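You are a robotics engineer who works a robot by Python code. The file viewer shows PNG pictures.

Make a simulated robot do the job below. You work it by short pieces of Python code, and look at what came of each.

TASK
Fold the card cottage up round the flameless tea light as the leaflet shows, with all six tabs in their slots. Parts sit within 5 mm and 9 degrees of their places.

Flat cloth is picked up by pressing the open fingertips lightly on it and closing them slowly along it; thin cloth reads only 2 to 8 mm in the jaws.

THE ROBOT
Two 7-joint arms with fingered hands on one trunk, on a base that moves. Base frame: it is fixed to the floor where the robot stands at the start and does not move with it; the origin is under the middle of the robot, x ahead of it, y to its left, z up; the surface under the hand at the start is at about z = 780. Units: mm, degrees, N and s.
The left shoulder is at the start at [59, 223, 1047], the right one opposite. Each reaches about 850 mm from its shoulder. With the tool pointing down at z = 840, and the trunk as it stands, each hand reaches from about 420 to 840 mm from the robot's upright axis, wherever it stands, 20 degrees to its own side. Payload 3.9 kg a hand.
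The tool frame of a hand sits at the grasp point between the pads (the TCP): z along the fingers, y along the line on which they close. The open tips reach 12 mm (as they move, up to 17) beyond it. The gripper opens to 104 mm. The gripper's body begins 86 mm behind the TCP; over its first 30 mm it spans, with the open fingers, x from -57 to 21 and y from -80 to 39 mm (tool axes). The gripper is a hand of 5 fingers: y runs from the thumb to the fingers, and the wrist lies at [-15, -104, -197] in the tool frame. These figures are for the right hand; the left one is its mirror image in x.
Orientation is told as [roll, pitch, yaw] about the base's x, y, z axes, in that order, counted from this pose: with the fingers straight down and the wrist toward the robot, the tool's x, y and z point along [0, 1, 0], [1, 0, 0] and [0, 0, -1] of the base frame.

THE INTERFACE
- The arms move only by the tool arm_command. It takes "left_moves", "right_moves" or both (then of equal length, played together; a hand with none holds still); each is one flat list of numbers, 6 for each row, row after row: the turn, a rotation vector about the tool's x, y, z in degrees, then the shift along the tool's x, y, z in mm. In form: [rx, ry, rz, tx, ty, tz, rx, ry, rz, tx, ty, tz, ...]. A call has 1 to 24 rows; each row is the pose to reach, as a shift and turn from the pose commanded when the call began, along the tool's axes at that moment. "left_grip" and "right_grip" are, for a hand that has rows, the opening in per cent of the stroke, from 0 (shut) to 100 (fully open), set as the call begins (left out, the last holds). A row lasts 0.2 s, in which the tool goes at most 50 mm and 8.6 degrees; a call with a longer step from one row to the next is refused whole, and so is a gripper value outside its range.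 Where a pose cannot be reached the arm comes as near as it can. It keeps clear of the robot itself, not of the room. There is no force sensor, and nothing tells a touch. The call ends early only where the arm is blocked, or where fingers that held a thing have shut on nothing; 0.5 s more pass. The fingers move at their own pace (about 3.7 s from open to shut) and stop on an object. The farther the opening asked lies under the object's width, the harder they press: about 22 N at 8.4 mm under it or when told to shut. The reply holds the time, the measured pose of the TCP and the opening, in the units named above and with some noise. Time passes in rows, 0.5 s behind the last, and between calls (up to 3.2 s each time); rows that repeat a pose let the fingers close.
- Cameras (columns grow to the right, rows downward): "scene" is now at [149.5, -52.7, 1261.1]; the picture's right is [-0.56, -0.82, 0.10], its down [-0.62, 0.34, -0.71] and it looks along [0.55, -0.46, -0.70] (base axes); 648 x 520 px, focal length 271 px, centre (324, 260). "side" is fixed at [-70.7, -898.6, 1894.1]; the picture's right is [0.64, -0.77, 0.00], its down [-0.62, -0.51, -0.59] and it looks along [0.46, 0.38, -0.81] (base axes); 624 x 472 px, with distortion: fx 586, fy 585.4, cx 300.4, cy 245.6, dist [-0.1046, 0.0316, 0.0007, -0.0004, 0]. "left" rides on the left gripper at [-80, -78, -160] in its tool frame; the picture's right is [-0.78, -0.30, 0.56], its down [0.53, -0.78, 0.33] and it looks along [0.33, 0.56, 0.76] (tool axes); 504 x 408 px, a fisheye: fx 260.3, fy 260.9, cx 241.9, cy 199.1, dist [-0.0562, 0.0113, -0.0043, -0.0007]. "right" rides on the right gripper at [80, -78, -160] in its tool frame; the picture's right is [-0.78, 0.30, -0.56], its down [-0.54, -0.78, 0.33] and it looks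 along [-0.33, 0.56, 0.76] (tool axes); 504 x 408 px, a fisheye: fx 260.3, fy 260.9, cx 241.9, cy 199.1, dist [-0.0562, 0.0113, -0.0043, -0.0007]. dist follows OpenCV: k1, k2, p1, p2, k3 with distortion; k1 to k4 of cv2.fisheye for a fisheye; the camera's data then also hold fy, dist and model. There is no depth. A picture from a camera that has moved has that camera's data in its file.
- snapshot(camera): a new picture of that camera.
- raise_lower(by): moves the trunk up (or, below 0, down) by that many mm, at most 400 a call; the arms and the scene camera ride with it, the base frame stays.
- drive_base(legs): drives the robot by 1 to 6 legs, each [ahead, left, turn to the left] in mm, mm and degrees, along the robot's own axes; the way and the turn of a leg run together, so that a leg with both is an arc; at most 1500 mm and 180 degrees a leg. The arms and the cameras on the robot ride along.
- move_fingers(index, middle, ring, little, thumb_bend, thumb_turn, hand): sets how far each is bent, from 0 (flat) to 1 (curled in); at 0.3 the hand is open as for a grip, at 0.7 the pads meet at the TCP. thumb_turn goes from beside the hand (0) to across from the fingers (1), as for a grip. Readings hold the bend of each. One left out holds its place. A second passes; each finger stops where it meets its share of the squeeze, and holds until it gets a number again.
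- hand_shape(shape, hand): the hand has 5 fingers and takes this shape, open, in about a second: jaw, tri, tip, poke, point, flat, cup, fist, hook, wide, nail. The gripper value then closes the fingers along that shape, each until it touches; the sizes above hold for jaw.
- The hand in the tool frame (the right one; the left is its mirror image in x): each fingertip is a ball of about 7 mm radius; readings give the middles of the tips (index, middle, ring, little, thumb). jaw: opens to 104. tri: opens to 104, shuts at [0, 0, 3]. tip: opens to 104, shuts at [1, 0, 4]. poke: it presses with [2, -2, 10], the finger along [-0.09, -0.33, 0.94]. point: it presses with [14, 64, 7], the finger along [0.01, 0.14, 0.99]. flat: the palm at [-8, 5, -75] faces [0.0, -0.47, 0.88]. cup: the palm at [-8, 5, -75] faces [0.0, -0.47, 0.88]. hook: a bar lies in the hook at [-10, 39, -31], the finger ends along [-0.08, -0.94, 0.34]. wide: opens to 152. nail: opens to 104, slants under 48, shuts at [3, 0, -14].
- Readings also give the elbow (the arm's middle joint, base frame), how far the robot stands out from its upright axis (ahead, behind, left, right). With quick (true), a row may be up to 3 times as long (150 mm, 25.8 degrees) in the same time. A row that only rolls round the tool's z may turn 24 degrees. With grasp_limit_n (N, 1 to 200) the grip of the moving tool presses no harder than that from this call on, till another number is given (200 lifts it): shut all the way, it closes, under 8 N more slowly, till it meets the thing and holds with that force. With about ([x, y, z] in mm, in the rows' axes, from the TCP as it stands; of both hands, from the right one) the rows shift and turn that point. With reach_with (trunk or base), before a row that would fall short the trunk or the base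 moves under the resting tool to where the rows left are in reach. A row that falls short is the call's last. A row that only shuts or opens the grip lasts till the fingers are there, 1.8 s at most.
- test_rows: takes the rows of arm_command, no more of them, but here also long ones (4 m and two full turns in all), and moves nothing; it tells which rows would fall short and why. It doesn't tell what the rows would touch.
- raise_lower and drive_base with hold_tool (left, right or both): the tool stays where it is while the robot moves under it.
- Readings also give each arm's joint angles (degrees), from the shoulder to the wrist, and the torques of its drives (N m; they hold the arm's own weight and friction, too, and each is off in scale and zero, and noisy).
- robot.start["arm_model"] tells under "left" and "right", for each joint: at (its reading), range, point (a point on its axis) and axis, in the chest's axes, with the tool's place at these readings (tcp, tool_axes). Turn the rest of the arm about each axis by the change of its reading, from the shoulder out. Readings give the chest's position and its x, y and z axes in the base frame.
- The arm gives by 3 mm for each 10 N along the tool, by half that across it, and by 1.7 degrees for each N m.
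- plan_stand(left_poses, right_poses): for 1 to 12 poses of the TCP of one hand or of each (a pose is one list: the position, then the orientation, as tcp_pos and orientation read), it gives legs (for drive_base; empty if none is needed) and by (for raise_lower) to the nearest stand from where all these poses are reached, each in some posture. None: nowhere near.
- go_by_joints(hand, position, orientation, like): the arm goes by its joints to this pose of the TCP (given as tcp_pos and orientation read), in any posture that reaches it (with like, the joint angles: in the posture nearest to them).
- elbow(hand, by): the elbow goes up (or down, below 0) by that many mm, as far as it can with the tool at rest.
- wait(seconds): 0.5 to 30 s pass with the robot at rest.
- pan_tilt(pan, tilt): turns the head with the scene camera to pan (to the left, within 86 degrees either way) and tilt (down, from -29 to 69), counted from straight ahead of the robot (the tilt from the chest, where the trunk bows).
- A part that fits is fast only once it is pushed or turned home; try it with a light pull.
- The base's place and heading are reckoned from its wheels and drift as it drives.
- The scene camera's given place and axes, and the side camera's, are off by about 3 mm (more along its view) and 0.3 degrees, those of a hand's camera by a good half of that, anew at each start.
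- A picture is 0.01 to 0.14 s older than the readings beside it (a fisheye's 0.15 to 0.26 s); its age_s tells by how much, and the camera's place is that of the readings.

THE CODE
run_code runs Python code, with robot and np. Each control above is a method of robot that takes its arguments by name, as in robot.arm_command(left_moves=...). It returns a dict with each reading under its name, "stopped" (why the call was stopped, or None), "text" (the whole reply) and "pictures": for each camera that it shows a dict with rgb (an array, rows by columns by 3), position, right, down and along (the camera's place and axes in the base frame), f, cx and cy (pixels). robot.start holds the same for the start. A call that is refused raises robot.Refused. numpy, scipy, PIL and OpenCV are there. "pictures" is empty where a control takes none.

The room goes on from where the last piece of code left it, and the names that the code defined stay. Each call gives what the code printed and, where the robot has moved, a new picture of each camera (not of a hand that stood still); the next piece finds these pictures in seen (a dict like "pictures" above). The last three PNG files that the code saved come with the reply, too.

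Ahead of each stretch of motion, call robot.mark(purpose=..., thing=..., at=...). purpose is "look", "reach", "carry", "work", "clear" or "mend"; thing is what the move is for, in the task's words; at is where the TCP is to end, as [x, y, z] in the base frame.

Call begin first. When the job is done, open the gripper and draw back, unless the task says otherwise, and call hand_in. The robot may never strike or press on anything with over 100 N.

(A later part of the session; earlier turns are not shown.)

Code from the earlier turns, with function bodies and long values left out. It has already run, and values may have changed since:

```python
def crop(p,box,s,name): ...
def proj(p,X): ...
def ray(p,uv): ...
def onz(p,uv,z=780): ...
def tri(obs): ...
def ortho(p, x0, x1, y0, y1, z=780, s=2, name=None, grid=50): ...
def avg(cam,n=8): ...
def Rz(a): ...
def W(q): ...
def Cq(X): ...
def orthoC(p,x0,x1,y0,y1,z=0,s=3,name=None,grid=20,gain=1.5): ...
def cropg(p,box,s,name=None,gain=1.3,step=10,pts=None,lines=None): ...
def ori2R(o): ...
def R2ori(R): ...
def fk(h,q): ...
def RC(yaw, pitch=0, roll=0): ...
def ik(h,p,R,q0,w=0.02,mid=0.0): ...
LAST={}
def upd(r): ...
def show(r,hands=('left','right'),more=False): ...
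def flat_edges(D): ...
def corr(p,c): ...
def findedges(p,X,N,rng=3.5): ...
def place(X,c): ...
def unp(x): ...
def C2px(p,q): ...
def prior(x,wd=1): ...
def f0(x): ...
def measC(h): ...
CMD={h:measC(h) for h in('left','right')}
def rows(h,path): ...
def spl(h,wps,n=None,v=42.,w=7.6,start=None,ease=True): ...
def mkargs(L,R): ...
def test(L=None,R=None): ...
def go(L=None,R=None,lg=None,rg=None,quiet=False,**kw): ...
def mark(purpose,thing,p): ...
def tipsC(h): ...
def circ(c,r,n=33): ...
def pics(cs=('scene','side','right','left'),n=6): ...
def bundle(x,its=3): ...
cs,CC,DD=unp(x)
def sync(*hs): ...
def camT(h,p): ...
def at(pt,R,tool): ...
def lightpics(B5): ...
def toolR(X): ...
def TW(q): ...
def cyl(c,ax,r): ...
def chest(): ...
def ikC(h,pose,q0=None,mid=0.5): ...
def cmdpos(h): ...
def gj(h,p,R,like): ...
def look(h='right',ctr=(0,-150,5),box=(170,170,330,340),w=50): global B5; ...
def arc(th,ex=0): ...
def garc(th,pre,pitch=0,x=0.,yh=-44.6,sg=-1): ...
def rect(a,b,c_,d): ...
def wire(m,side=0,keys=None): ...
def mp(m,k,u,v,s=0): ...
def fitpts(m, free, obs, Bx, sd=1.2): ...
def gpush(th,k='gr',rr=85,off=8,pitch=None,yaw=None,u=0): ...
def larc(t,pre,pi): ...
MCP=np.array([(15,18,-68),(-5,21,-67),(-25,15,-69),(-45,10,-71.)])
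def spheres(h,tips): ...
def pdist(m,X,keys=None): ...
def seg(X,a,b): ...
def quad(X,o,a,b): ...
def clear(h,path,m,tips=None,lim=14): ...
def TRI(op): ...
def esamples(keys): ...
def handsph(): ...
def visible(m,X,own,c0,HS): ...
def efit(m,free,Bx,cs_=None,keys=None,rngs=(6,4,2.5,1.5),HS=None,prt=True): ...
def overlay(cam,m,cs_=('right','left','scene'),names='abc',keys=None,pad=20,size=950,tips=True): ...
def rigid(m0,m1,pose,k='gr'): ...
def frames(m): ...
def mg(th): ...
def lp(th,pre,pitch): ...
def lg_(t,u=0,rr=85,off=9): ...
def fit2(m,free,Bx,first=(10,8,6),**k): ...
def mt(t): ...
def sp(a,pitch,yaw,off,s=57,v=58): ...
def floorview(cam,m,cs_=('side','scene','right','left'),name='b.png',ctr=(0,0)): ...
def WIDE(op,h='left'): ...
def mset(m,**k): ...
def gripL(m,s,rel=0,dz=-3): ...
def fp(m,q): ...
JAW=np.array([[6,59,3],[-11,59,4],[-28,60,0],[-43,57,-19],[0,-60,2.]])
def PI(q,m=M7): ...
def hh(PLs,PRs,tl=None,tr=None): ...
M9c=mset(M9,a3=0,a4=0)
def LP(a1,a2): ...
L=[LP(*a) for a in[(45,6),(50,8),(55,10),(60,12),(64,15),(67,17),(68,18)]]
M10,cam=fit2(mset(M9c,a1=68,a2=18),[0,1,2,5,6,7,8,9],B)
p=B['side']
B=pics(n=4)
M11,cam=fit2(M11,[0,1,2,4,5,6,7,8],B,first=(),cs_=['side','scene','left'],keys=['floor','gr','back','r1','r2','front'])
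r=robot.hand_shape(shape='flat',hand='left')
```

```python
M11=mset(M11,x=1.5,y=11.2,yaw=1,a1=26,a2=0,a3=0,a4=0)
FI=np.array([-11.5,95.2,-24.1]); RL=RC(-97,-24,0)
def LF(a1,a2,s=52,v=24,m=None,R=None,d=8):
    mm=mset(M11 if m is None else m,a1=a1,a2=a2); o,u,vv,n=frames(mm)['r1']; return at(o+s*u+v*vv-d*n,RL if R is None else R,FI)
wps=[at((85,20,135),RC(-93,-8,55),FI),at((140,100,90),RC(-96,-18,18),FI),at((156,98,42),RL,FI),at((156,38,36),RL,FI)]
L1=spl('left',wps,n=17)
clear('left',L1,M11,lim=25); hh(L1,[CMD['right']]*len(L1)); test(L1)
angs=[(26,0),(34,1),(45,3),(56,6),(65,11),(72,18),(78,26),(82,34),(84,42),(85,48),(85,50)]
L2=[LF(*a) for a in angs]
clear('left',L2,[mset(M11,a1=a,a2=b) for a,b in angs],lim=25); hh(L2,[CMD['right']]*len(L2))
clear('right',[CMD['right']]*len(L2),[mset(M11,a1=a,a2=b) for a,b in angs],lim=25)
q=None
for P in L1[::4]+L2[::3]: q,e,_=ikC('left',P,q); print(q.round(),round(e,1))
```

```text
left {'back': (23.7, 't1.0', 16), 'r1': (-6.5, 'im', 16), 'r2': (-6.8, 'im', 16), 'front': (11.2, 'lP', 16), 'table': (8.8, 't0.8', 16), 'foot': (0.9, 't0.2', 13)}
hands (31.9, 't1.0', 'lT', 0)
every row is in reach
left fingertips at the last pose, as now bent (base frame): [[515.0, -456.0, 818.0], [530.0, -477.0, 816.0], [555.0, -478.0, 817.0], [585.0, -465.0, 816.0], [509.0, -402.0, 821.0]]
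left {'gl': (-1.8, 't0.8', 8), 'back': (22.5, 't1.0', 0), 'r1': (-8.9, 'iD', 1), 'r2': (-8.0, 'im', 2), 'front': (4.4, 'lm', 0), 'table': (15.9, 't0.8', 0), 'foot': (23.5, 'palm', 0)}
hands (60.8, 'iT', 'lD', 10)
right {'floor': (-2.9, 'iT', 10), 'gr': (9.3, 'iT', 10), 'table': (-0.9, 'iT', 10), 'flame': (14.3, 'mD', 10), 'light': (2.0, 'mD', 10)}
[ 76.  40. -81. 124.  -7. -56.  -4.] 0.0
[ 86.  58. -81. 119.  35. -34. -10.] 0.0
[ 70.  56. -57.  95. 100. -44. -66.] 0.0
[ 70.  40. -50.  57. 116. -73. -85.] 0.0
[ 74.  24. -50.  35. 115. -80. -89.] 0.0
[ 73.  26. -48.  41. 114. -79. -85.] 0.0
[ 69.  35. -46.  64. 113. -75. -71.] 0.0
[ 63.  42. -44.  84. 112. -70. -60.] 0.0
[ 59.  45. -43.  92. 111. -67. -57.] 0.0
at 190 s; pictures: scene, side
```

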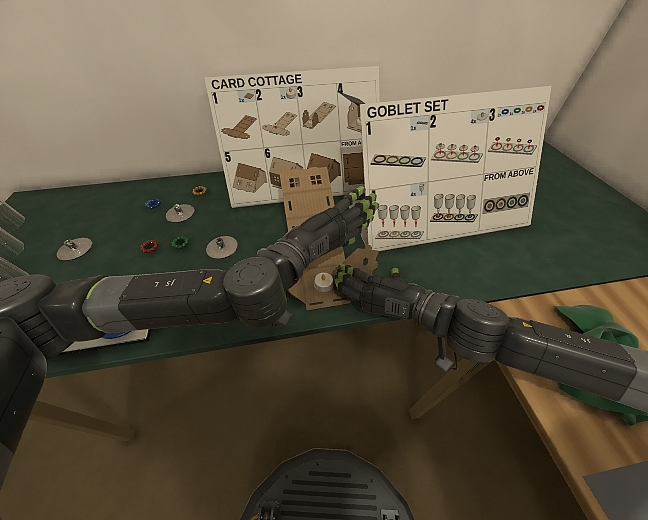

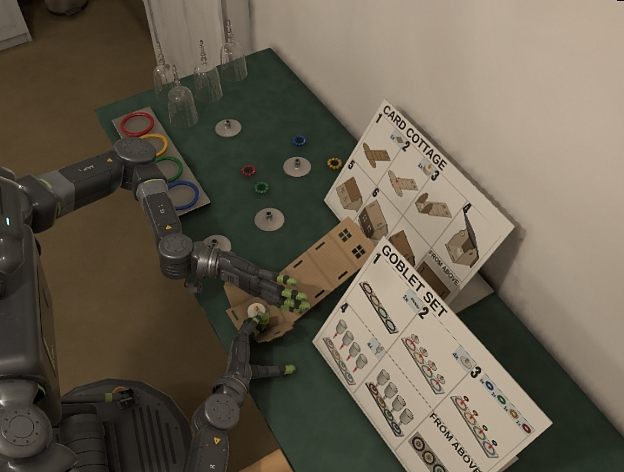

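```python
def spheres(h,tips):
    tips=np.array(tips,float).copy(); sg=np.array([1 if h=='right' else -1,1,1]); tips*=sg; S_=[]
    for i in range(4):
        k=[89.5,96,94.5,80][i]/97.5; l1=47*k
        d=tips[i]-MCP[i]; L=np.linalg.norm(d); l2=np.interp(L/k,[30,96],[42,50.5])*k; L2=min(L,l1+l2-.01); a=(l1**2-l2**2+L2**2)/(2*L2); e=d/L; n=np.array([0,e[2],-e[1]]); n/=np.linalg.norm(n)
        st=np.clip((np.degrees(np.arctan2(e[2],e[1]))%360-30)/25,0,1)
        pip=MCP[i]+a*e+np.sqrt(max(l1**2-a*a,0))*n*st; e2=(tips[i]-pip)/l2; n2=np.array([0,e2[2],-e2[1]]); dip=pip+e2*l2*.63+n2*np.sqrt(max((31.5*k)**2-(l2*.63)**2,0))*.8*st
        nm='imrl'[i]; S_+=[(MCP[i],13,nm+'M'),((MCP[i]+pip)/2,10,nm+'p'),(pip,10,nm+'P'),((pip+dip)/2,8.5,nm+'m'),(dip,8.5,nm+'D'),(tips[i],7,nm+'T')]
        for k in (25,50,75): S_.append((MCP[i]*[.85,1,1]-k*np.array([0,.88,.47]),17,'palm'))
    cm=np.array([8,-40,-100.]); d=tips[4]-cm; L=np.linalg.norm(d); e=d/L; n=np.array([0,-e[2],e[1]]); b=np.interp(tips[4][1],[-60,-30,0,30],[0,10,14,22])
    if tips[4][0]>35: n=np.array([.9,-.4,0]); b=12
    for t,rr,k in[(0,18,0),(.2,17,.3),(.45,14,.7),(.63,10,.9),(.82,10,1),(1,8.5,0)]: S_.append((cm+d*t+n*b*k,rr,'t%.1f'%t))
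    S_+=[(np.array([80,-78,-160.]),28,'cam'),(np.array([-15,-71,-153.]),45,'flange'),(np.array([-15,-104,-197.]),52,'wrist')]
    return np.array([s[0] for s in S_])*sg,np.array([s[1] for s in S_]),[s[2] for s in S_]
RL=RC(-97,-22,-15)
wps=[at((88,20,135),RC(-92,-6,55),FI),at((146,96,92),RC(-92,-14,16),FI),at((165,94,44),RC(-92,-16,0),FI),at((163,42,36),RC(-92,-21,0),FI)]
L1=spl('left',wps,n=17)
clear('left',L1,M11,lim=25); hh(L1,[CMD['right']]*len(L1)); test(L1)
angs=[(25,0),(33,1),(44,3),(55,6),(65,11),(72,18),(78,26),(82,34),(84,42),(85,48),(85,50)]
L2=[LF(*a,s=np.interp(i,[0,4],[60,52]),R=RC(np.interp(i,[0,4],[-93,-97]),-22,np.interp(i,[1,6],[0,-15]))) for i,a in enumerate(angs)]
clear('left',L2,[mset(M11,a1=a,a2=b) for a,b in angs],lim=25); clear('left',L2[-1:],mset(M11,a1=85,a2=50),lim=25)
```

```text
left {'gl': (24.0, 't0.8', 4), 'r1': (6.7, 'im', 16), 'r2': (6.7, 'im', 16), 'front': (18.2, 'rT', 12), 'table': (24.9, 'mT', 16), 'foot': (15.8, 'palm', 15)}
hands (27.5, 't0.8', 'lT', 0)
every row is in reach
left fingertips at the last pose, as now bent (base frame): [[523.0, -455.0, 818.0], [540.0, -474.0, 816.0], [564.0, -473.0, 817.0], [593.0, -457.0, 817.0], [513.0, -403.0, 824.0]]
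left {'gl': (16.7, 't1.0', 10), 'r1': (-4.9, 'im', 0), 'r2': (-4.8, 'im', 0), 'front': (22.7, 'lD', 0)}
left {'gl': (16.7, 't1.0', 0), 'r1': (0.0, 'iT', 0), 'r2': (5.9, 'iT', 0)}
at 192 s; pictures: scene, side
```

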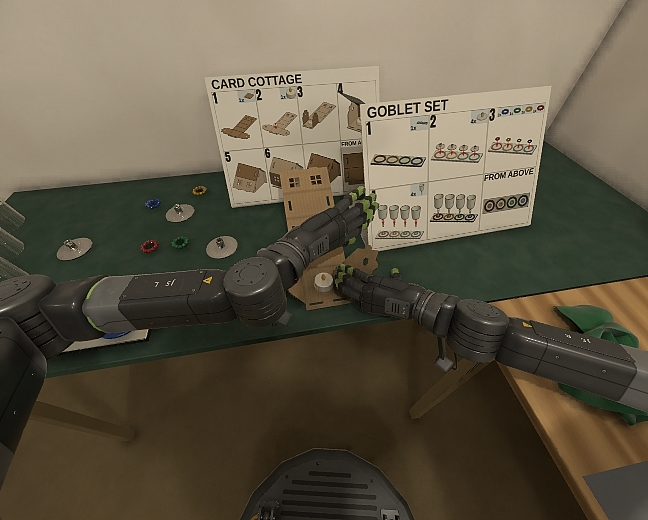

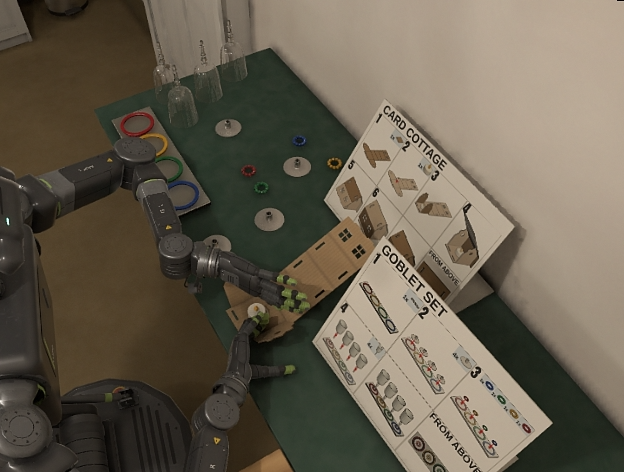

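```python
mark('reach','the roof strip of the card cottage (from beneath)',L1[-1][0])
r=go(L1,quiet=True)
assert not r['stopped']
mark('work','the back wall and roof of the card cottage (fold up)',L2[6][0])
r=go(L2[:7])
B=pics(n=3)
M12,cam=fit2(mset(M11,a1=80,a2=22),[0,1,2,5,6,7,8,9],B,first=(14,10,8,6))
overlay(cam,M12,cs_=('side','left'))
```

```text
left err [2.  1.  1.2] [-0.  -0.3 -0.2]
left err [1.  2.3 1.9] [ 0.  -0.   0.2]
t 199.0 stopped None
left C [ 68.4 115.6  54.4] [-15.  -22.  -96.8] open 0.0 flat [0.0, 0.01, 0.0, 0.02, 0.32, 0.0] 
  q [87.5, 42.9, -83.2, 70.2, 142.6, -70.9, -68.6] elbow [-91. 451. 216.] 
  tips [[-10.9, 96.1, -25.1], [10.6, 106.7, -17.9], [33.4, 96.9, -24.6], [54.2, 73.3, -32.5], [-40.2, 56.9, -47.0]] 
  tq [16.39, 1.28, 7.74, 2.38, 1.22, 0.13, -0.07]
fit [-1.  14.6  3.  62.7 51.9 87.   1.6  1.3 26.3  1.   0.   0. ] sd [0.9  0.88 0.15 0.35 0.66 0.84 0.93 0.28] {'scene': 165, 'side': 142, 'right': 54, 'left': 77} med 0.19
at 202 s; pictures: scene, left, side, a.png, b.png
```

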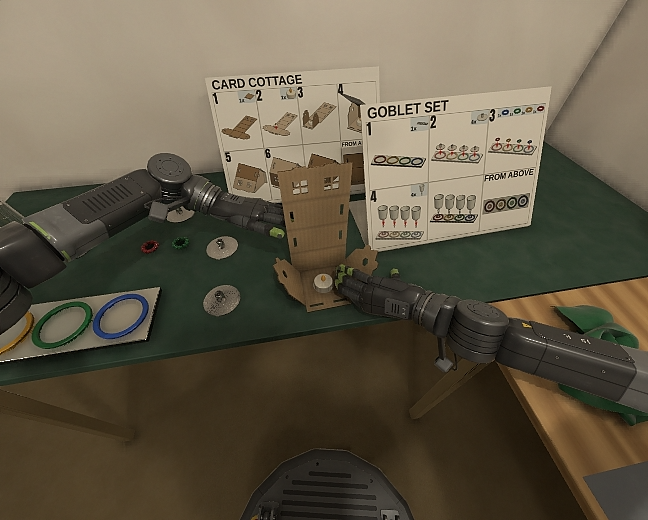

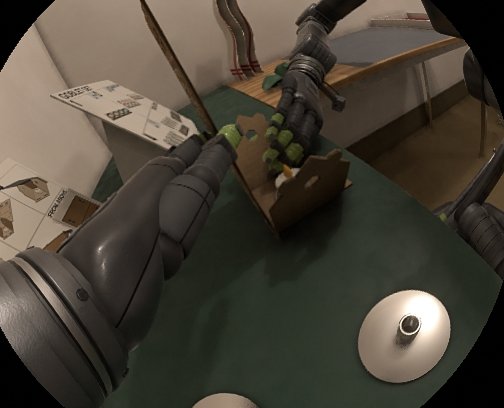

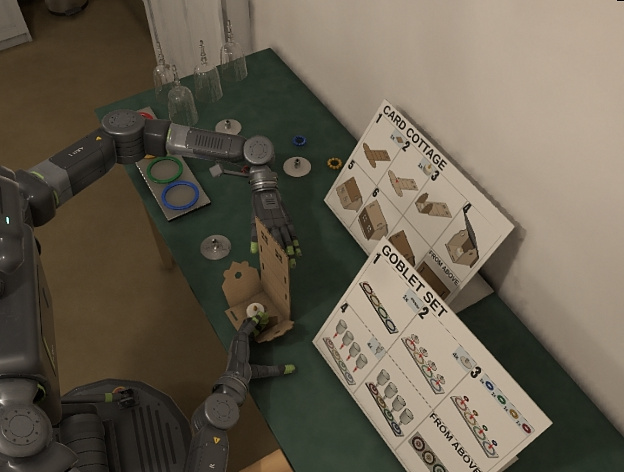

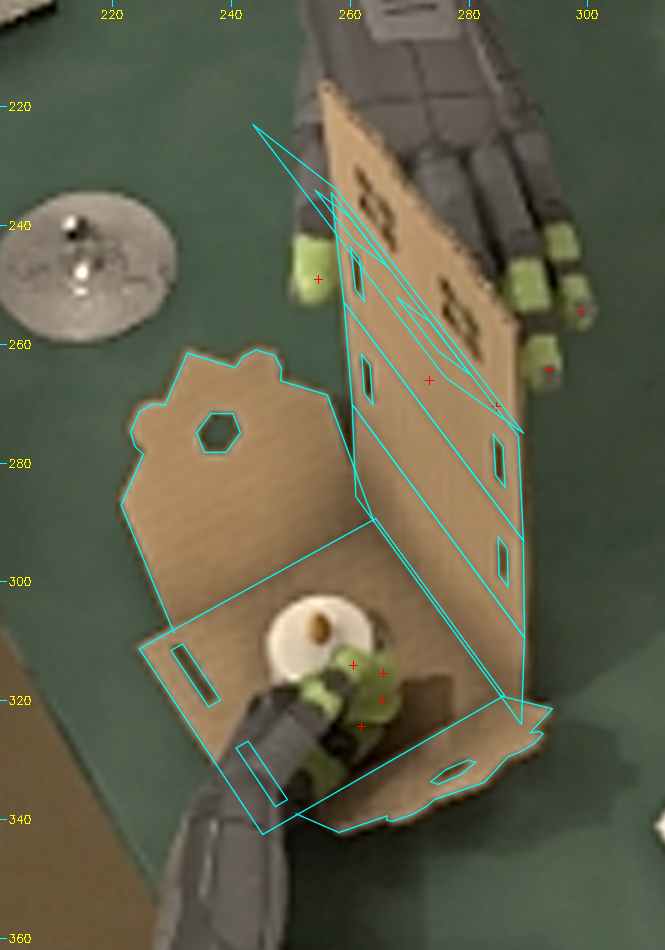

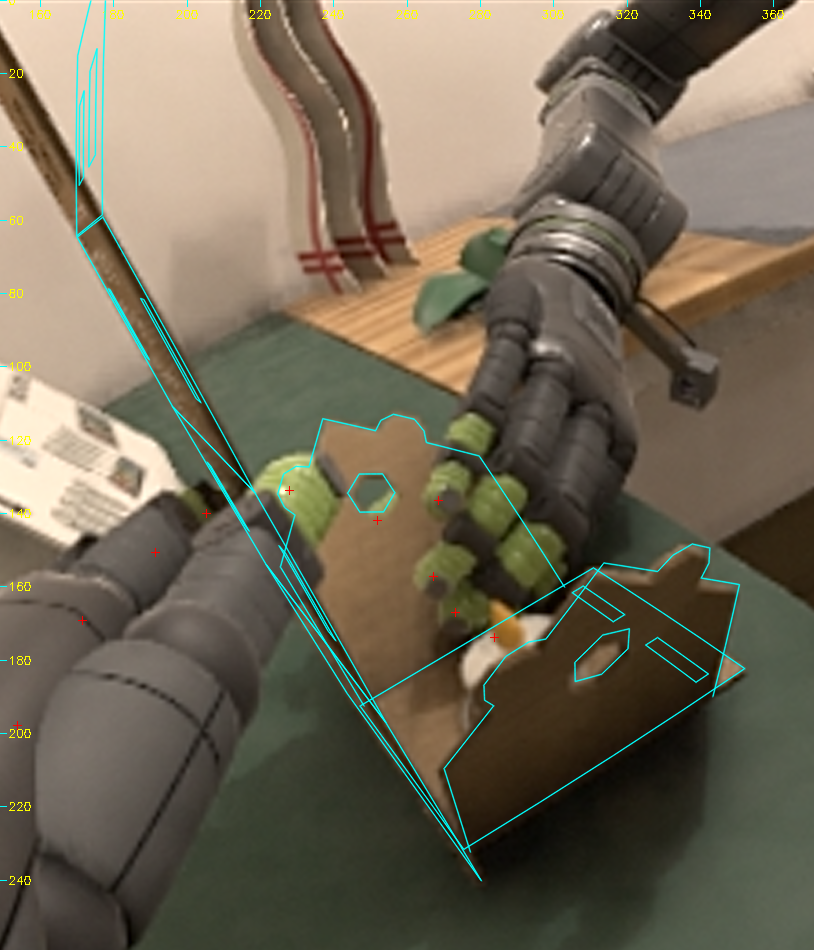

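```python
M12,cam=fit2(mset(M12,a1=88,a2=1,a3=0,a4=0,tilt=0),[0,1,2,3,4,5,6,9,10],B,first=(6,))
o,u,v,n=frames(M12)['r1']; print(((tipsC('left')-o)@np.array([u,v,n]).T).round(1))
o,u,v,n=frames(M12)['floor']; print(((tipsC('right')-o)@np.array([u,v,n]).T).round(1),LAST['right_joint torques'],measC('right')[0]-CMD['right'][0])
for c in cam: print(c,(Cq(cam[c]['position'])-Cq(B[c]['position'])).round(1))
overlay(cam,M12,cs_=('scene','right'),names='ac'); floorview(cam,M12,cs_=('side','scene','left'))
```

```text
fit [-1.  14.6  3.3 62.  51.3 86.7  3.3  0.   0.   0.3 -0.4  0. ] sd [0.91 0.94 0.14 0.23 0.29 0.27 0.36 0.26 0.15] {'scene': 180, 'side': 174, 'right': 59, 'left': 95} med 0.16
[[ 54.   19.1 -10.3]
 [ 46.1   1.6 -26.3]
 [ 42.9   6.6 -51.3]
 [ 36.1  25.2 -77. ]
 [ 66.3  69.4   3.7]]
[[  -7.   -30.3    6.9]
 [   1.2  -33.    22.1]
 [   3.1  -32.5   38.6]
 [  -9.6  -35.2   60.4]
 [ -11.6 -151.5   12.2]] [9.08, 3.06, 3.58, 2.68, -0.09, 0.11, -0.01] [0.47469822 1.07471931 1.73578385]
scene [-0.8 -0.2  0. ]
side [ 0.2  0.  -0.2]
right [-0.2 -0.1 -2. ]
left [ 0.8  0.2 -0.5]
at 202 s; pictures: a.png, c.png, b.png
```

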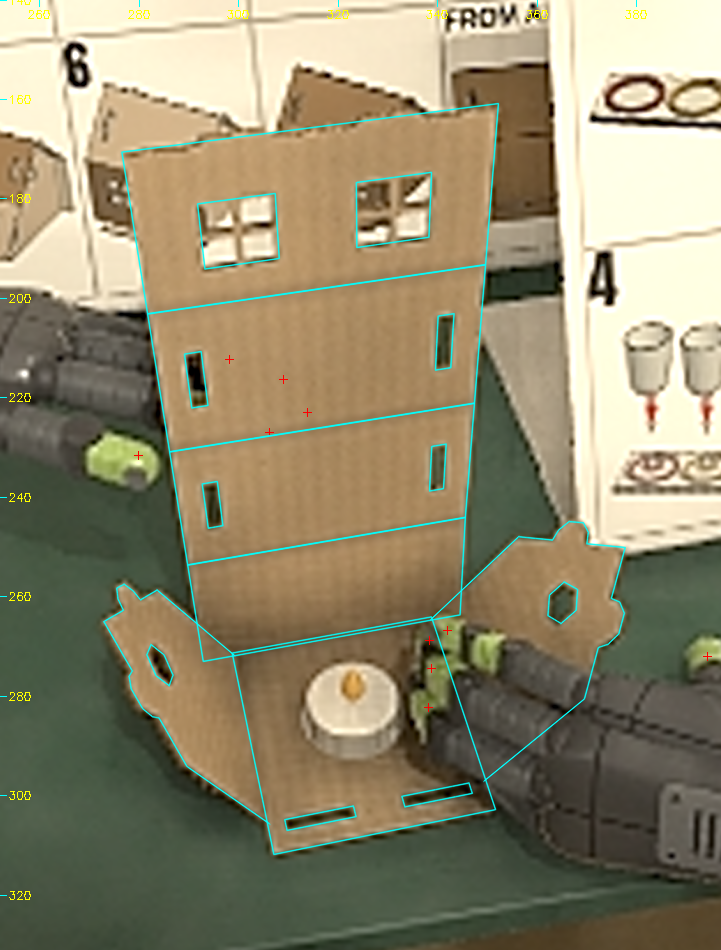

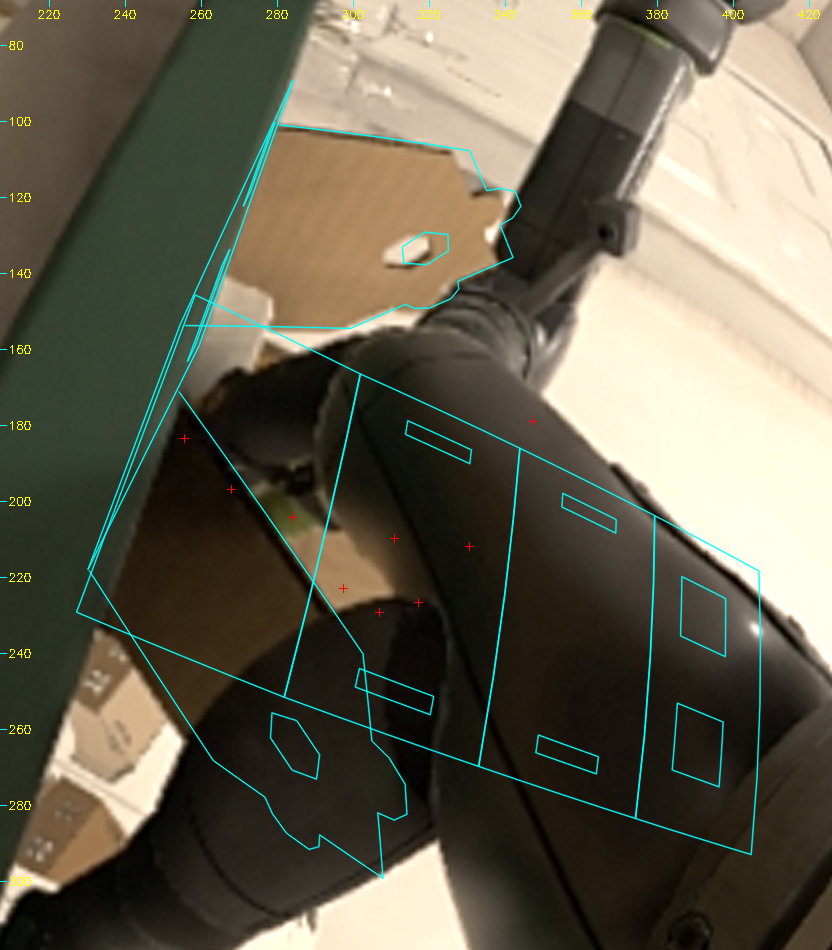

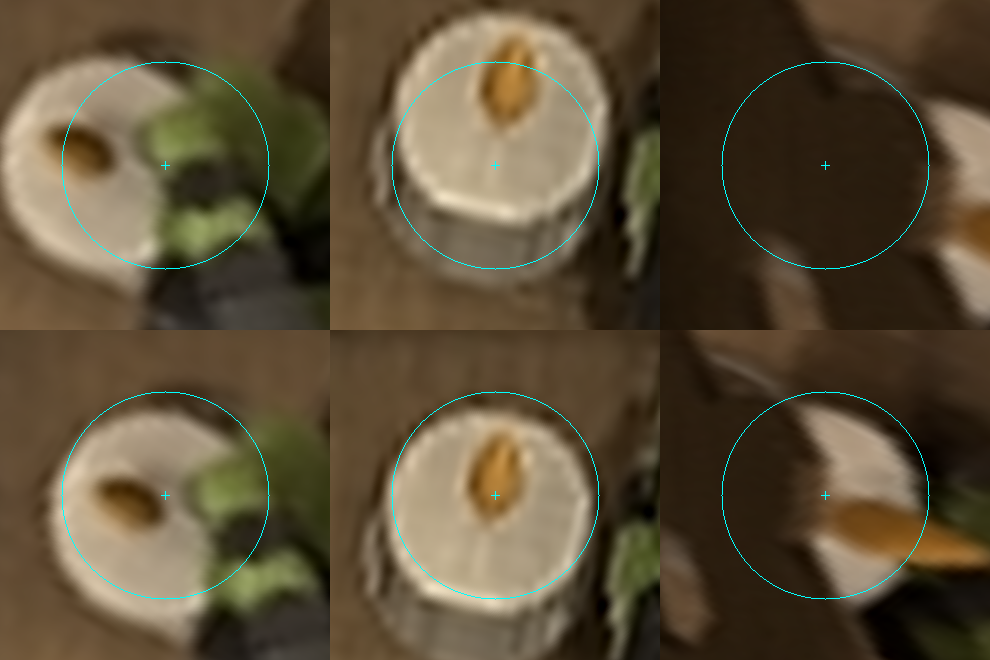

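```python
FI=np.array([-10.9,96.1,-25.1])
t0=CMD['left'][0]+CMD['left'][1]@FI; o,u,v,n=frames(M12)['r1']; q0=(t0-o)@np.array([u,v,n]).T; print(q0)
angs=[(86.7,3.3),(87.5,5),(88,11),(88.5,18),(89,25),(89,29),(89,30)]
L=[LF(*a,s=q0[0],v=q0[1]+i*.25,d=-q0[2],m=mset(M12,tilt=0.3),R=RC(-97,-22,-15-(a[1]-3.3)*.5)) for i,a in enumerate(angs)]
PIN2=(CMD['right'][0]+[0,0,-2],CMD['right'][1])
mark('work','the first roof half of the card cottage (fold over)',L[-1][0])
r=go(L,[PIN2]*len(L))
B=pics(n=3)
M13,cam=fit2(mset(M12,a1=90,a2=26),[0,1,2,5,6,9,10],B,first=(14,10,8,6),cs_=['scene','side','left'])
overlay(cam,M13,cs_=('side','left'))
```

```text
[52.02278642 17.00003474 -8.81108382]
left err [1.6 2.  1. ] [-0.3  0.4  0.3]
right err [-0.8  3.3  3.7] [ 0.7 -0.1  0.3]
t 204.8 stopped None
left C [ 33.9 115.9  50.9] [-28.7 -22.3 -96.6] open 0.0 flat [0.0, 0.01, 0.0, 0.02, 0.32, 0.0] 
  q [82.8, 39.8, -78.1, 66.6, 143.3, -81.6, -61.8] elbow [-87. 436. 194.] 
  tips [[-10.8, 97.6, -25.3], [10.6, 106.7, -17.9], [33.4, 96.9, -24.6], [54.0, 74.3, -33.5], [-40.2, 56.9, -47.0]] 
  tq [16.33, 0.17, 6.01, 3.33, 1.17, -0.29, -0.11]
right C [ -6.8 -74.8  13.9] [-70.1  -0.7  90.3] open 97.7 jaw [0.27, 0.3, 0.3, 0.3, 0.34, 0.97] 
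  q [61.7, 54.2, -80.8, 121.9, -1.5, -17.7, -12.9] elbow [-373. -418.  140.] 
  tips [[6.2, 60.9, 1.5], [-11.0, 58.9, 4.0], [-27.1, 59.8, 0.1], [-43.2, 56.7, -19.3], [-1.2, -60.2, 1.1]] 
  tq [8.4, 3.68, 3.28, 1.19, -0.08, -0.45, -0.09]
fit [-4.2 18.9  7.7 62.  51.3 90.8 16.3  0.   0.   0.4  0.7  0. ] sd [1.13 1.12 0.14 0.27 0.36 0.26 0.17] {'scene': 169, 'side': 156, 'left': 90} med 0.19
at 208 s; pictures: scene, left, side, a.png, b.png
```

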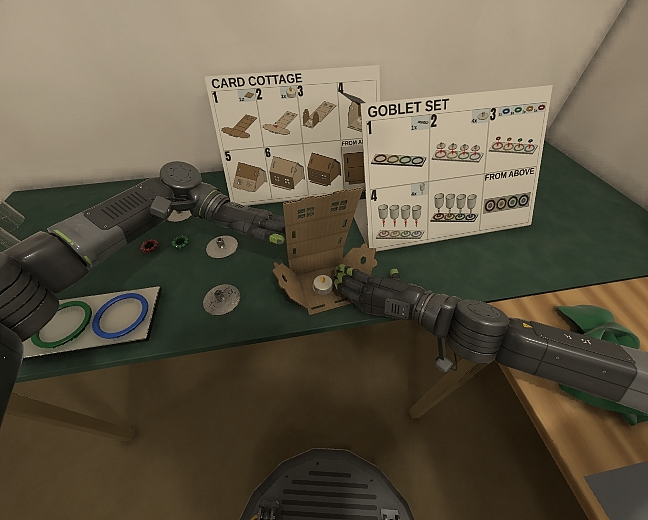

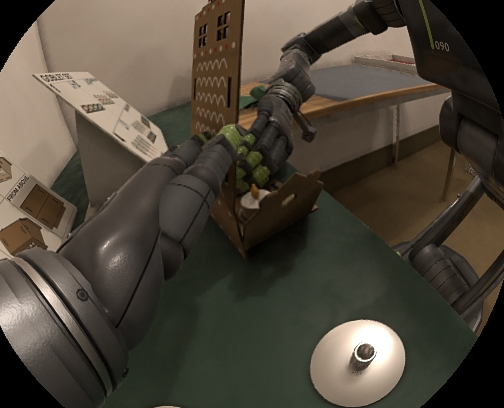

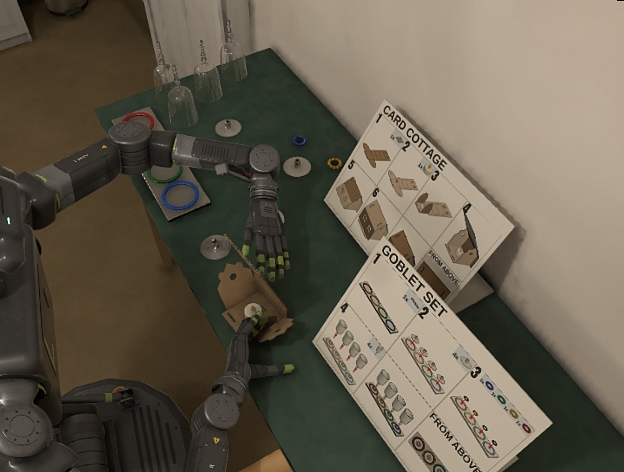

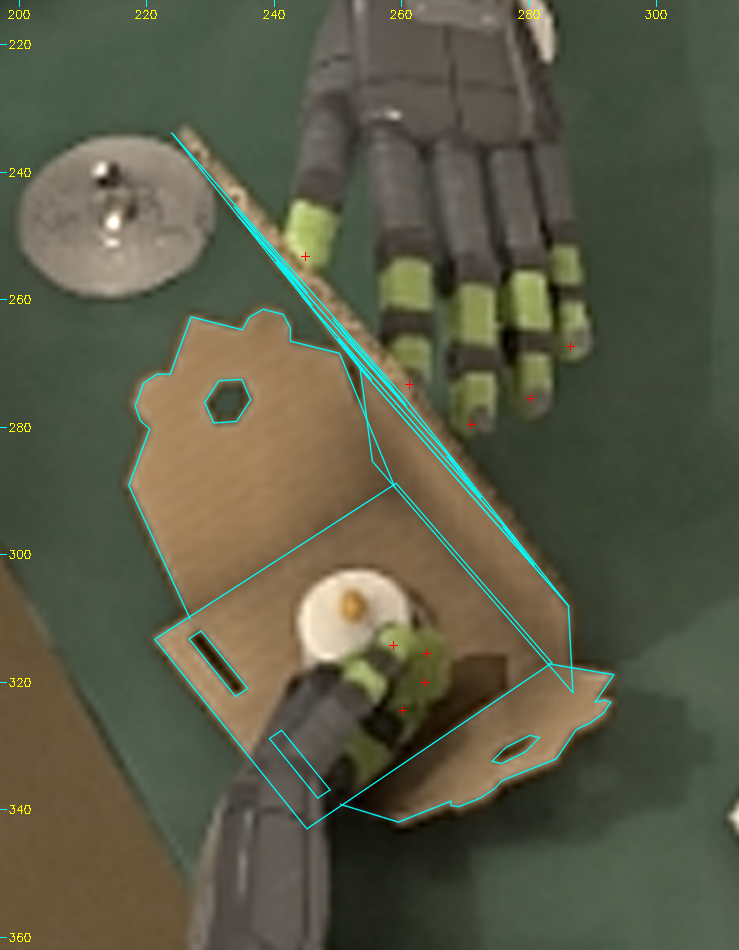

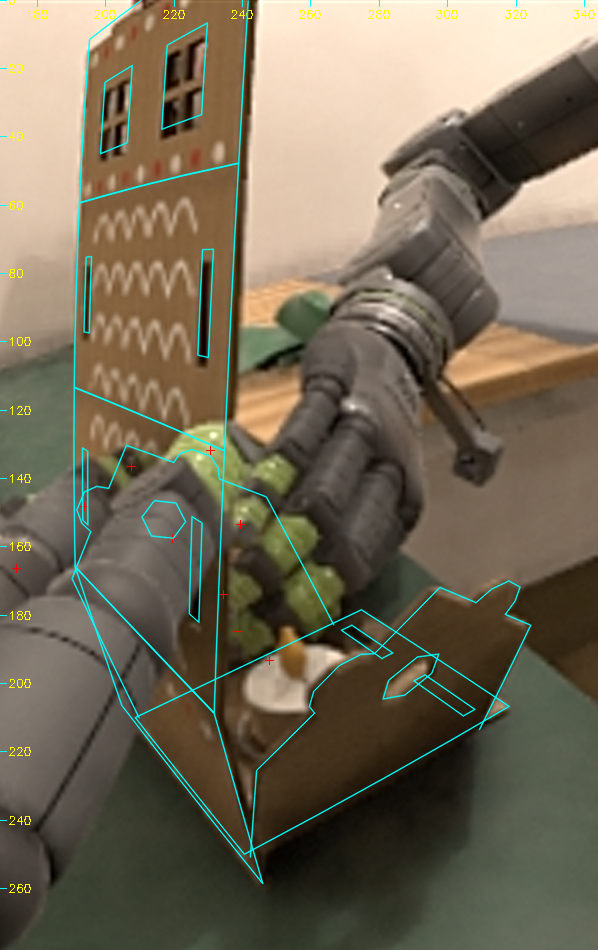

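```python
B=pics(n=5)
M13,cam=fit2(mset(M13,y=17,a2=18,tilt=0,roll=0),[0,1,2,3,4,5,6,7,8,9,10],B,first=(8,6),cs_=['scene','side','left'])
def loc(h,m,k='floor'): o,u,v,n=frames(m)[k]; return ((tipsC(h)-o)@np.array([u,v,n]).T).round(1)
print(loc('left',M13,'r1')); print(loc('right',M13))
for c in cam: print(c,(Cq(cam[c]['position'])-Cq(B[c]['position'])).round(1))
overlay(cam,M13,cs_=('left','scene'))
print(CC)
print(LAST['chest position'],LAST['robot x, y, heading'])
```

```text
fit [-5.1 18.5  7.9 62.  52.  90.8 17.  -0.3  0.1  0.4  0.4  0. ] sd [1.12 1.11 0.14 0.24 0.36 0.37 0.71 0.6  0.63 0.25 0.17] {'scene': 174, 'side': 117, 'left': 88} med 0.16
[[ 50.8  13.9  -8. ]
 [ 36.   -4.3 -14.7]
 [ 20.5  -3.3 -35.2]
 [  2.1  10.5 -57.2]
 [ 65.6  66.5 -10.4]]
[[  -7.1  -31.5    6.9]
 [   0.8  -34.7   22.1]
 [   2.8  -34.1   38.6]
 [ -10.1  -35.6   60.4]
 [ -21.  -151.9   13.5]]
scene [ 0.8 -0.2  0.4]
side [-0.4  0.2 -0.5]
left [-0.4  0.  -0.5]
{'scene': array([-0.97930443, -0.83888133,  7.22658489, -0.09683616,  0.15541804,  0.27255639]), 'side': array([ 0.18777332, -0.72688195,  4.96192498,  0.10434542,  0.03620181, -0.20108441]), 'right': array([ 1.09537546, -0.41469082,  2.00888828, -0.02985033, -0.01367468,  0.08652301]), 'left': array([ 0.39739562, -1.18100309,  0.5264514 , -0.19271448,  0.03902941,  0.04537512])}
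[-50.1, -191.8, 1053.5] [-66.6, -178.1, -32.8]
at 215 s; pictures: a.png, b.png
```

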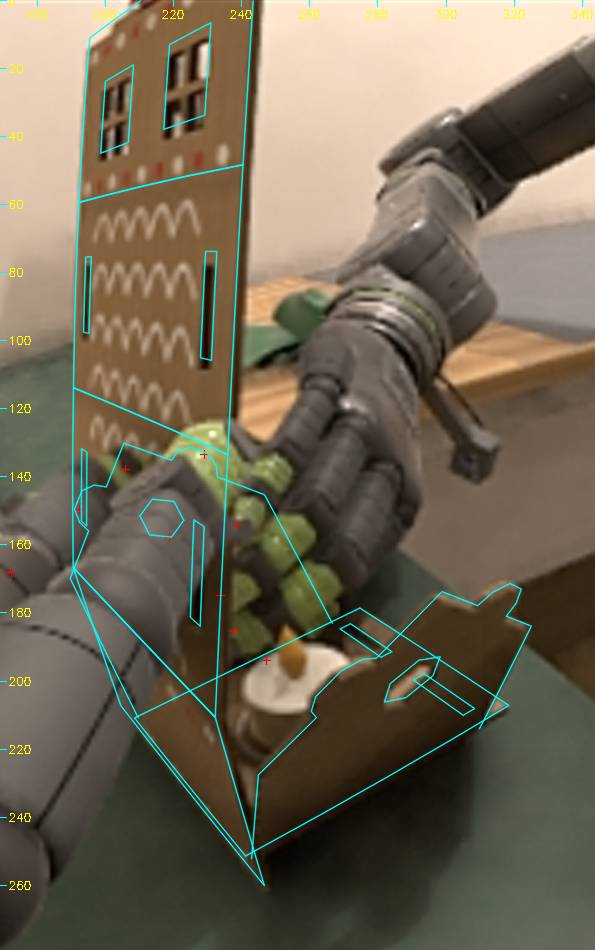

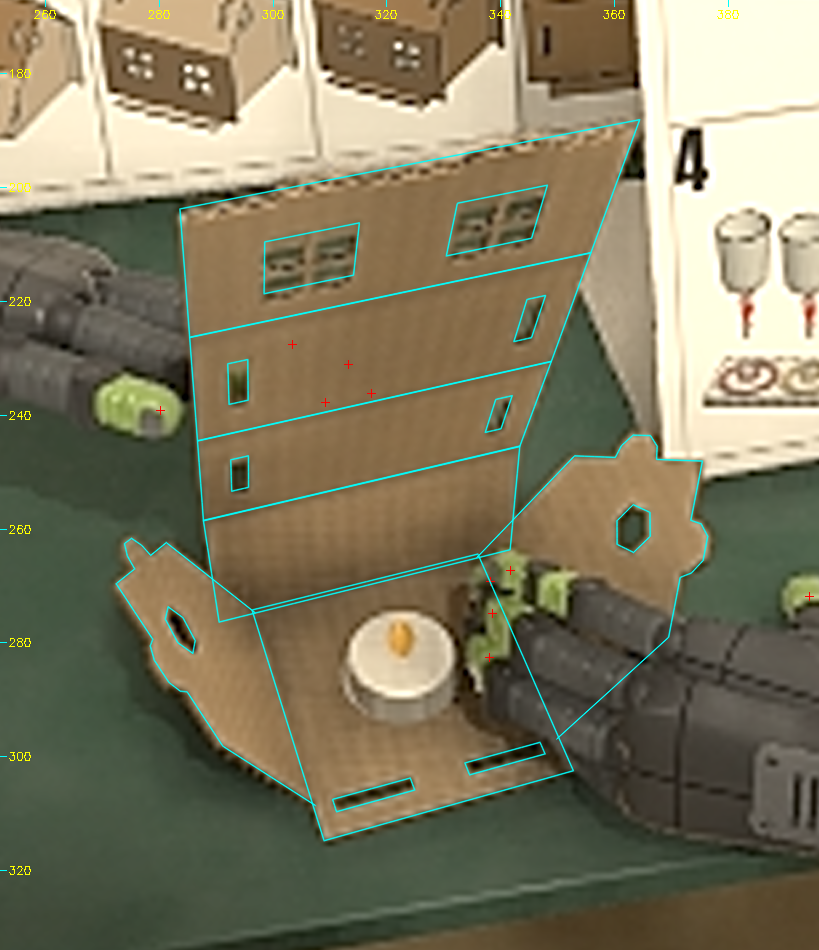

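```python
def jac(h,tool,q=None):
    q=np.array(LAST[h+'_joint angles'] if q is None else q,float); c,Rc=chest(); p0,R_,_=fk(h,q); p0=p0+R_@tool; J=[]
    for i in range(7):
        qq=q.copy(); qq[i]+=.1; p,R_,_=fk(h,qq); J.append(Rc@(p+R_@tool-p0)/np.radians(.1)/1000)
    return np.array(J)
J=jac('right',JAW[0]); print(J.round(2)); w=np.array([1,1,1.5,1.5,5,5,8])
t0_=np.array([11.37,1.97,5.56,3.15,-0.39,0.4,0])
for t in([7.54,2.89,3.19,2.89,-0.02,0.25,0.03],[8.55,2.82,3.3,2.72,-0.06,0.16,-0.03],[9.08,3.06,3.58,2.68,-0.09,0.11,-0.01],[8.4,3.68,3.28,1.19,-0.08,-0.45,-0.09]):
    F=np.linalg.lstsq(J*w[:,None],-(np.array(t)-t0_)*w,rcond=None)[0]; print(F.round(1),(J@F+(np.array(t)-t0_)).round(2))
print(jac('left',FI).round(2))
```

```text
[[ 0.25 -0.06  0.43]
 [ 0.06 -0.53 -0.13]
 [ 0.27 -0.1   0.45]
 [-0.32  0.38  0.26]
 [-0.05  0.03 -0.05]
 [-0.13  0.2   0.11]
 [-0.01  0.02  0.01]]
[4.2 1.3 4. ] [-1.13 -0.04  0.43 -0.06 -0.01 -0.    0.07]
[3.1 1.1 3.8] [-0.45 -0.04  0.19  0.01  0.   -0.01  0.01]
[3.1 1.7 3.2] [-0.23 -0.03  0.12  0.01  0.02 -0.01  0.03]
[0.9 2.  5.4] [-0.48  0.    0.24 -0.08  0.03  0.01  0.01]
[[ 0.15 -0.03  0.45]
 [ 0.26  0.43 -0.05]
 [ 0.13 -0.04  0.41]
 [-0.38 -0.13  0.09]
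 [-0.01 -0.05  0.26]
 [ 0.22 -0.13 -0.  ]
 [ 0.05 -0.03 -0.  ]]
at 215 s; pictures: none, as the robot has not moved
```

```python
FI=np.array([-10.8,97.,-25.2])
t0=CMD['left'][0]+CMD['left'][1]@FI; o,u,v,n=frames(M13)['r1']; q0=(t0-o)@np.array([u,v,n]).T; print(q0)
angs=[18,22,28,34,39,42,43]
L=[LF(90.8,a,s=q0[0]-.04*(a-17),v=q0[1]-.25*(a-17),d=-q0[2],m=M13,R=RC(-97,-22,-28.4)) for a in angs]
clear('left',L[-1:],mset(M13,a2=43),lim=25); hh(L,[CMD['right']]*7)
PIN2=(CMD['right'][0]+[1,0,-1.5],CMD['right'][1])
mark('work','the first roof half of the card cottage (fold over)',L[-1][0])
r=go(L,[PIN2]*len(L))
B=pics(n=3)
M14,cam=fit2(mset(M13,a1=91,a2=40),[0,1,2,5,6,9,10],B,first=(14,10,8,6),cs_=['scene','side','left'])
overlay(cam,M14,cs_=('side','left')); print(loc('left',M14,'r1'))
```

```text
[50.01691279 12.49152593 -4.98114235]
left {'gl': (22.2, 't0.8', 0), 'back': (11.3, 'rT', 0), 'r1': (-3.3, 'mT', 0), 'r2': (4.7, 't1.0', 0)}
hands (38.5, 'mT', 'lT', 6)
left err [-0.2  2.2  0.7] [-0.5  0.2  0.3]
right err [-1.9  2.8  3. ] [ 1.2 -0.2  0.5]
t 217.3 stopped None
left C [ 13.5 107.   40.1] [-28.5 -22.5 -96.7] open 96.0 flat [0.0, 0.0, 0.0, 0.03, 0.32, 0.0] 
  q [80.9, 41.1, -77.9, 72.2, 142.2, -77.8, -60.7] elbow [-97. 442. 185.] 
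  tips [[-12.7, 96.7, -25.5], [10.6, 106.7, -17.9], [33.4, 96.9, -24.6], [53.4, 73.1, -33.1], [-40.2, 56.9, -47.0]] 
  tq [15.48, 1.31, 6.63, 3.3, 0.9, 0.1, -0.01]
right C [ -7.  -75.2  11.7] [-70.2  -1.2  90.5] open 97.7 jaw [0.28, 0.3, 0.3, 0.3, 0.34, 0.97] 
  q [61.5, 54.1, -80.6, 121.6, -1.6, -17.1, -12.8] elbow [-374. -418.  141.] 
  tips [[6.2, 60.9, 1.5], [-11.0, 58.9, 4.0], [-27.1, 59.8, 0.1], [-43.2, 56.7, -19.3], [-1.2, -60.2, 1.1]] 
  tq [7.62, 4.16, 2.8, 0.58, -0.07, -0.91, -0.14]
fit [-5.7 15.   7.5 62.  52.  89.6 43.2 -0.3  0.1  0.2 -0.7  0. ] sd [1.13 1.16 0.17 0.34 0.47 0.26 0.16] {'scene': 109, 'side': 108, 'left': 85} med 0.16
[[ 52.4  11.2  -5.8]
 [ 34.6  -8.3  -6.1]
 [ 11.9  -7.  -18.1]
 [-13.9   8.4 -29.9]
 [ 64.4  61.9 -14.9]]
at 221 s; pictures: scene, left, side, a.png, b.png
```

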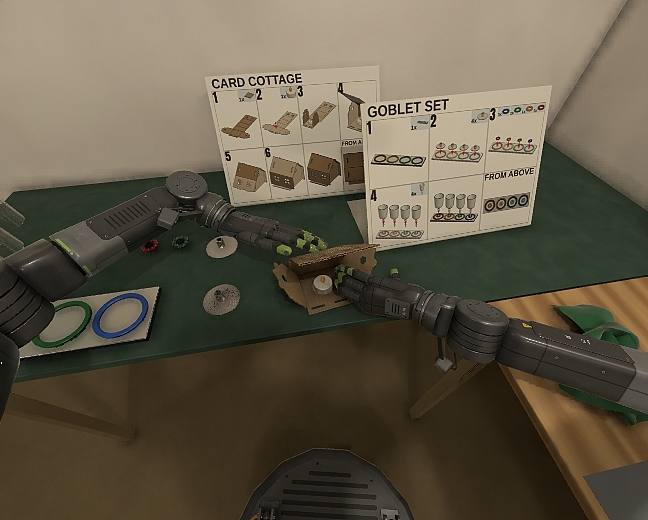

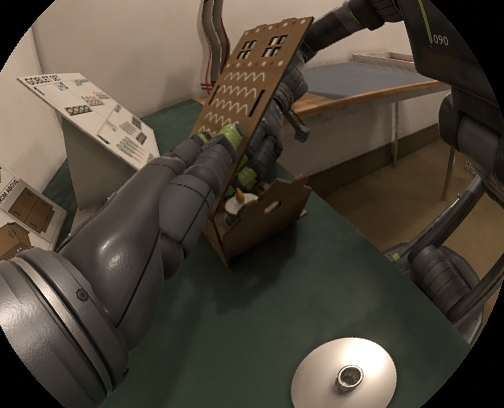

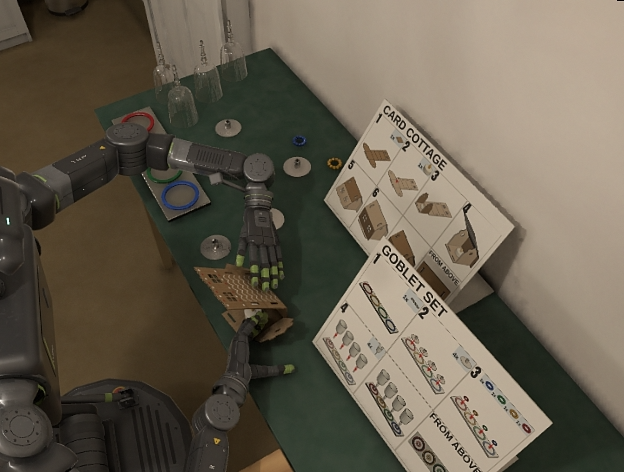

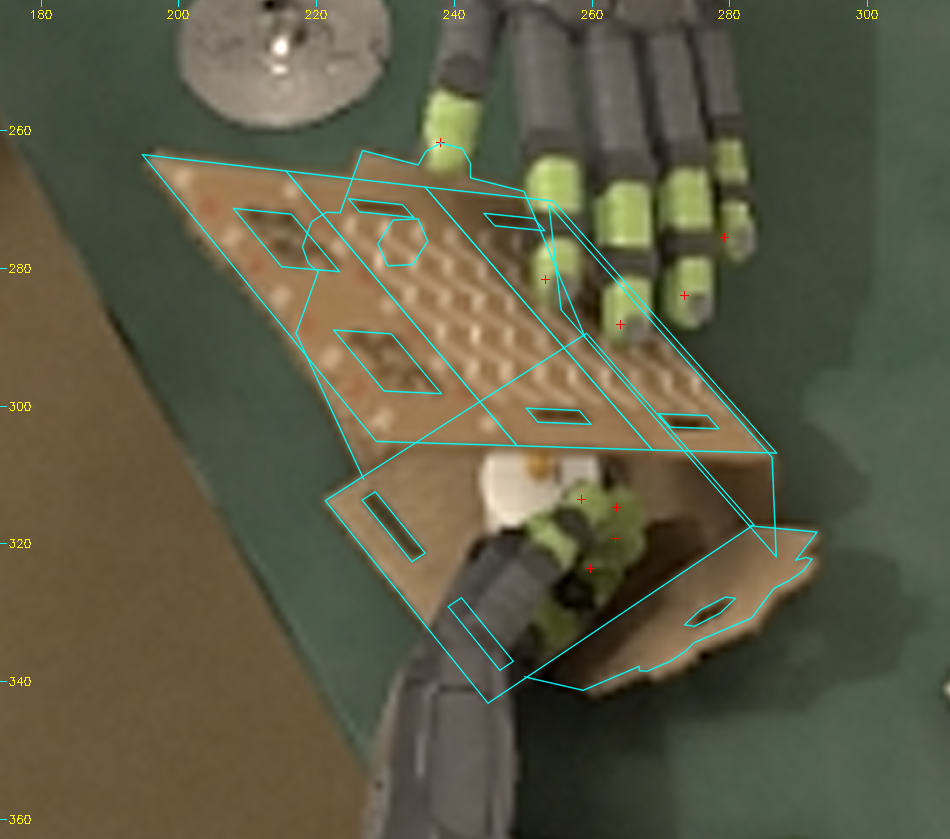

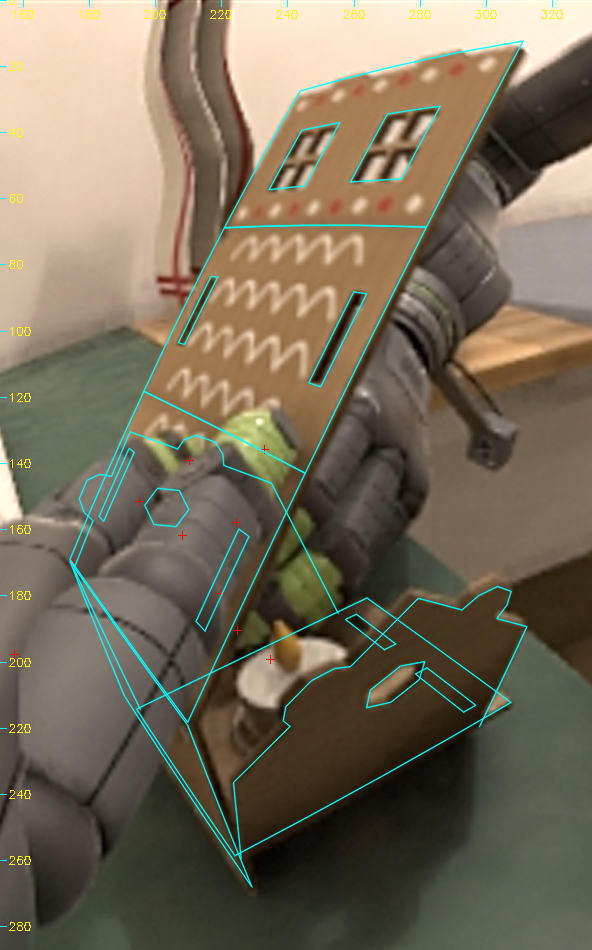

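```python
M14=mset(M14,tilt=0,roll=0,a3=0,a4=0)
t0=CMD['left'][0]+CMD['left'][1]@FI; o,u,v,n=frames(M14)['r1']; q0=(t0-o)@np.array([u,v,n]).T; print(q0)
angs=[(89,41),(86,37),(81,34),(75,32),(69,31),(64,30),(61,29),(60,29)]
L=[LF(*a,s=q0[0],v=q0[1]+i*.9,d=min(8,-q0[2]+i*.7),m=M14,R=RC(-97,-22,-28.4+i*1.5)) for i,a in enumerate(angs)]
clear('left',L,[mset(M14,a1=a,a2=b) for a,b in angs],lim=25)
mark('work','the first roof half of the card cottage (ease back to make room for the gables)',L[-1][0])
r=go(L)
B=pics(n=3)
p=B['left']; cropg(p,(120,0,420,300),3,'a.png',step=20,gain=1.5)
```

```text
[50.30548159  8.74290332 -4.03126169]
left {'gl': (24.9, 't0.8', 0), 'back': (14.0, 'rT', 0), 'r1': (-4.3, 'iT', 0), 'r2': (-2.3, 't1.0', 4)}
left err [-3.3  2.3  1.1] [-0.5  0.2 -0.2]
t 223.3 stopped None
left C [ 83.8 121.9  42.9] [-18.  -22.5 -97.2] open 96.0 flat [0.0, 0.0, 0.0, 0.02, 0.32, 0.0] 
  q [83.9, 37.6, -76.7, 59.0, 139.4, -79.7, -69.9] elbow [-84. 425. 198.] 
  tips [[-11.4, 96.2, -24.9], [10.6, 106.7, -17.9], [33.4, 96.9, -24.6], [55.4, 73.5, -32.6], [-40.5, 56.8, -47.1]] 
  tq [16.5, 2.7, 7.08, 2.86, 1.03, 0.23, 0.05]
at 227 s; pictures: scene, left, side, a.png
```

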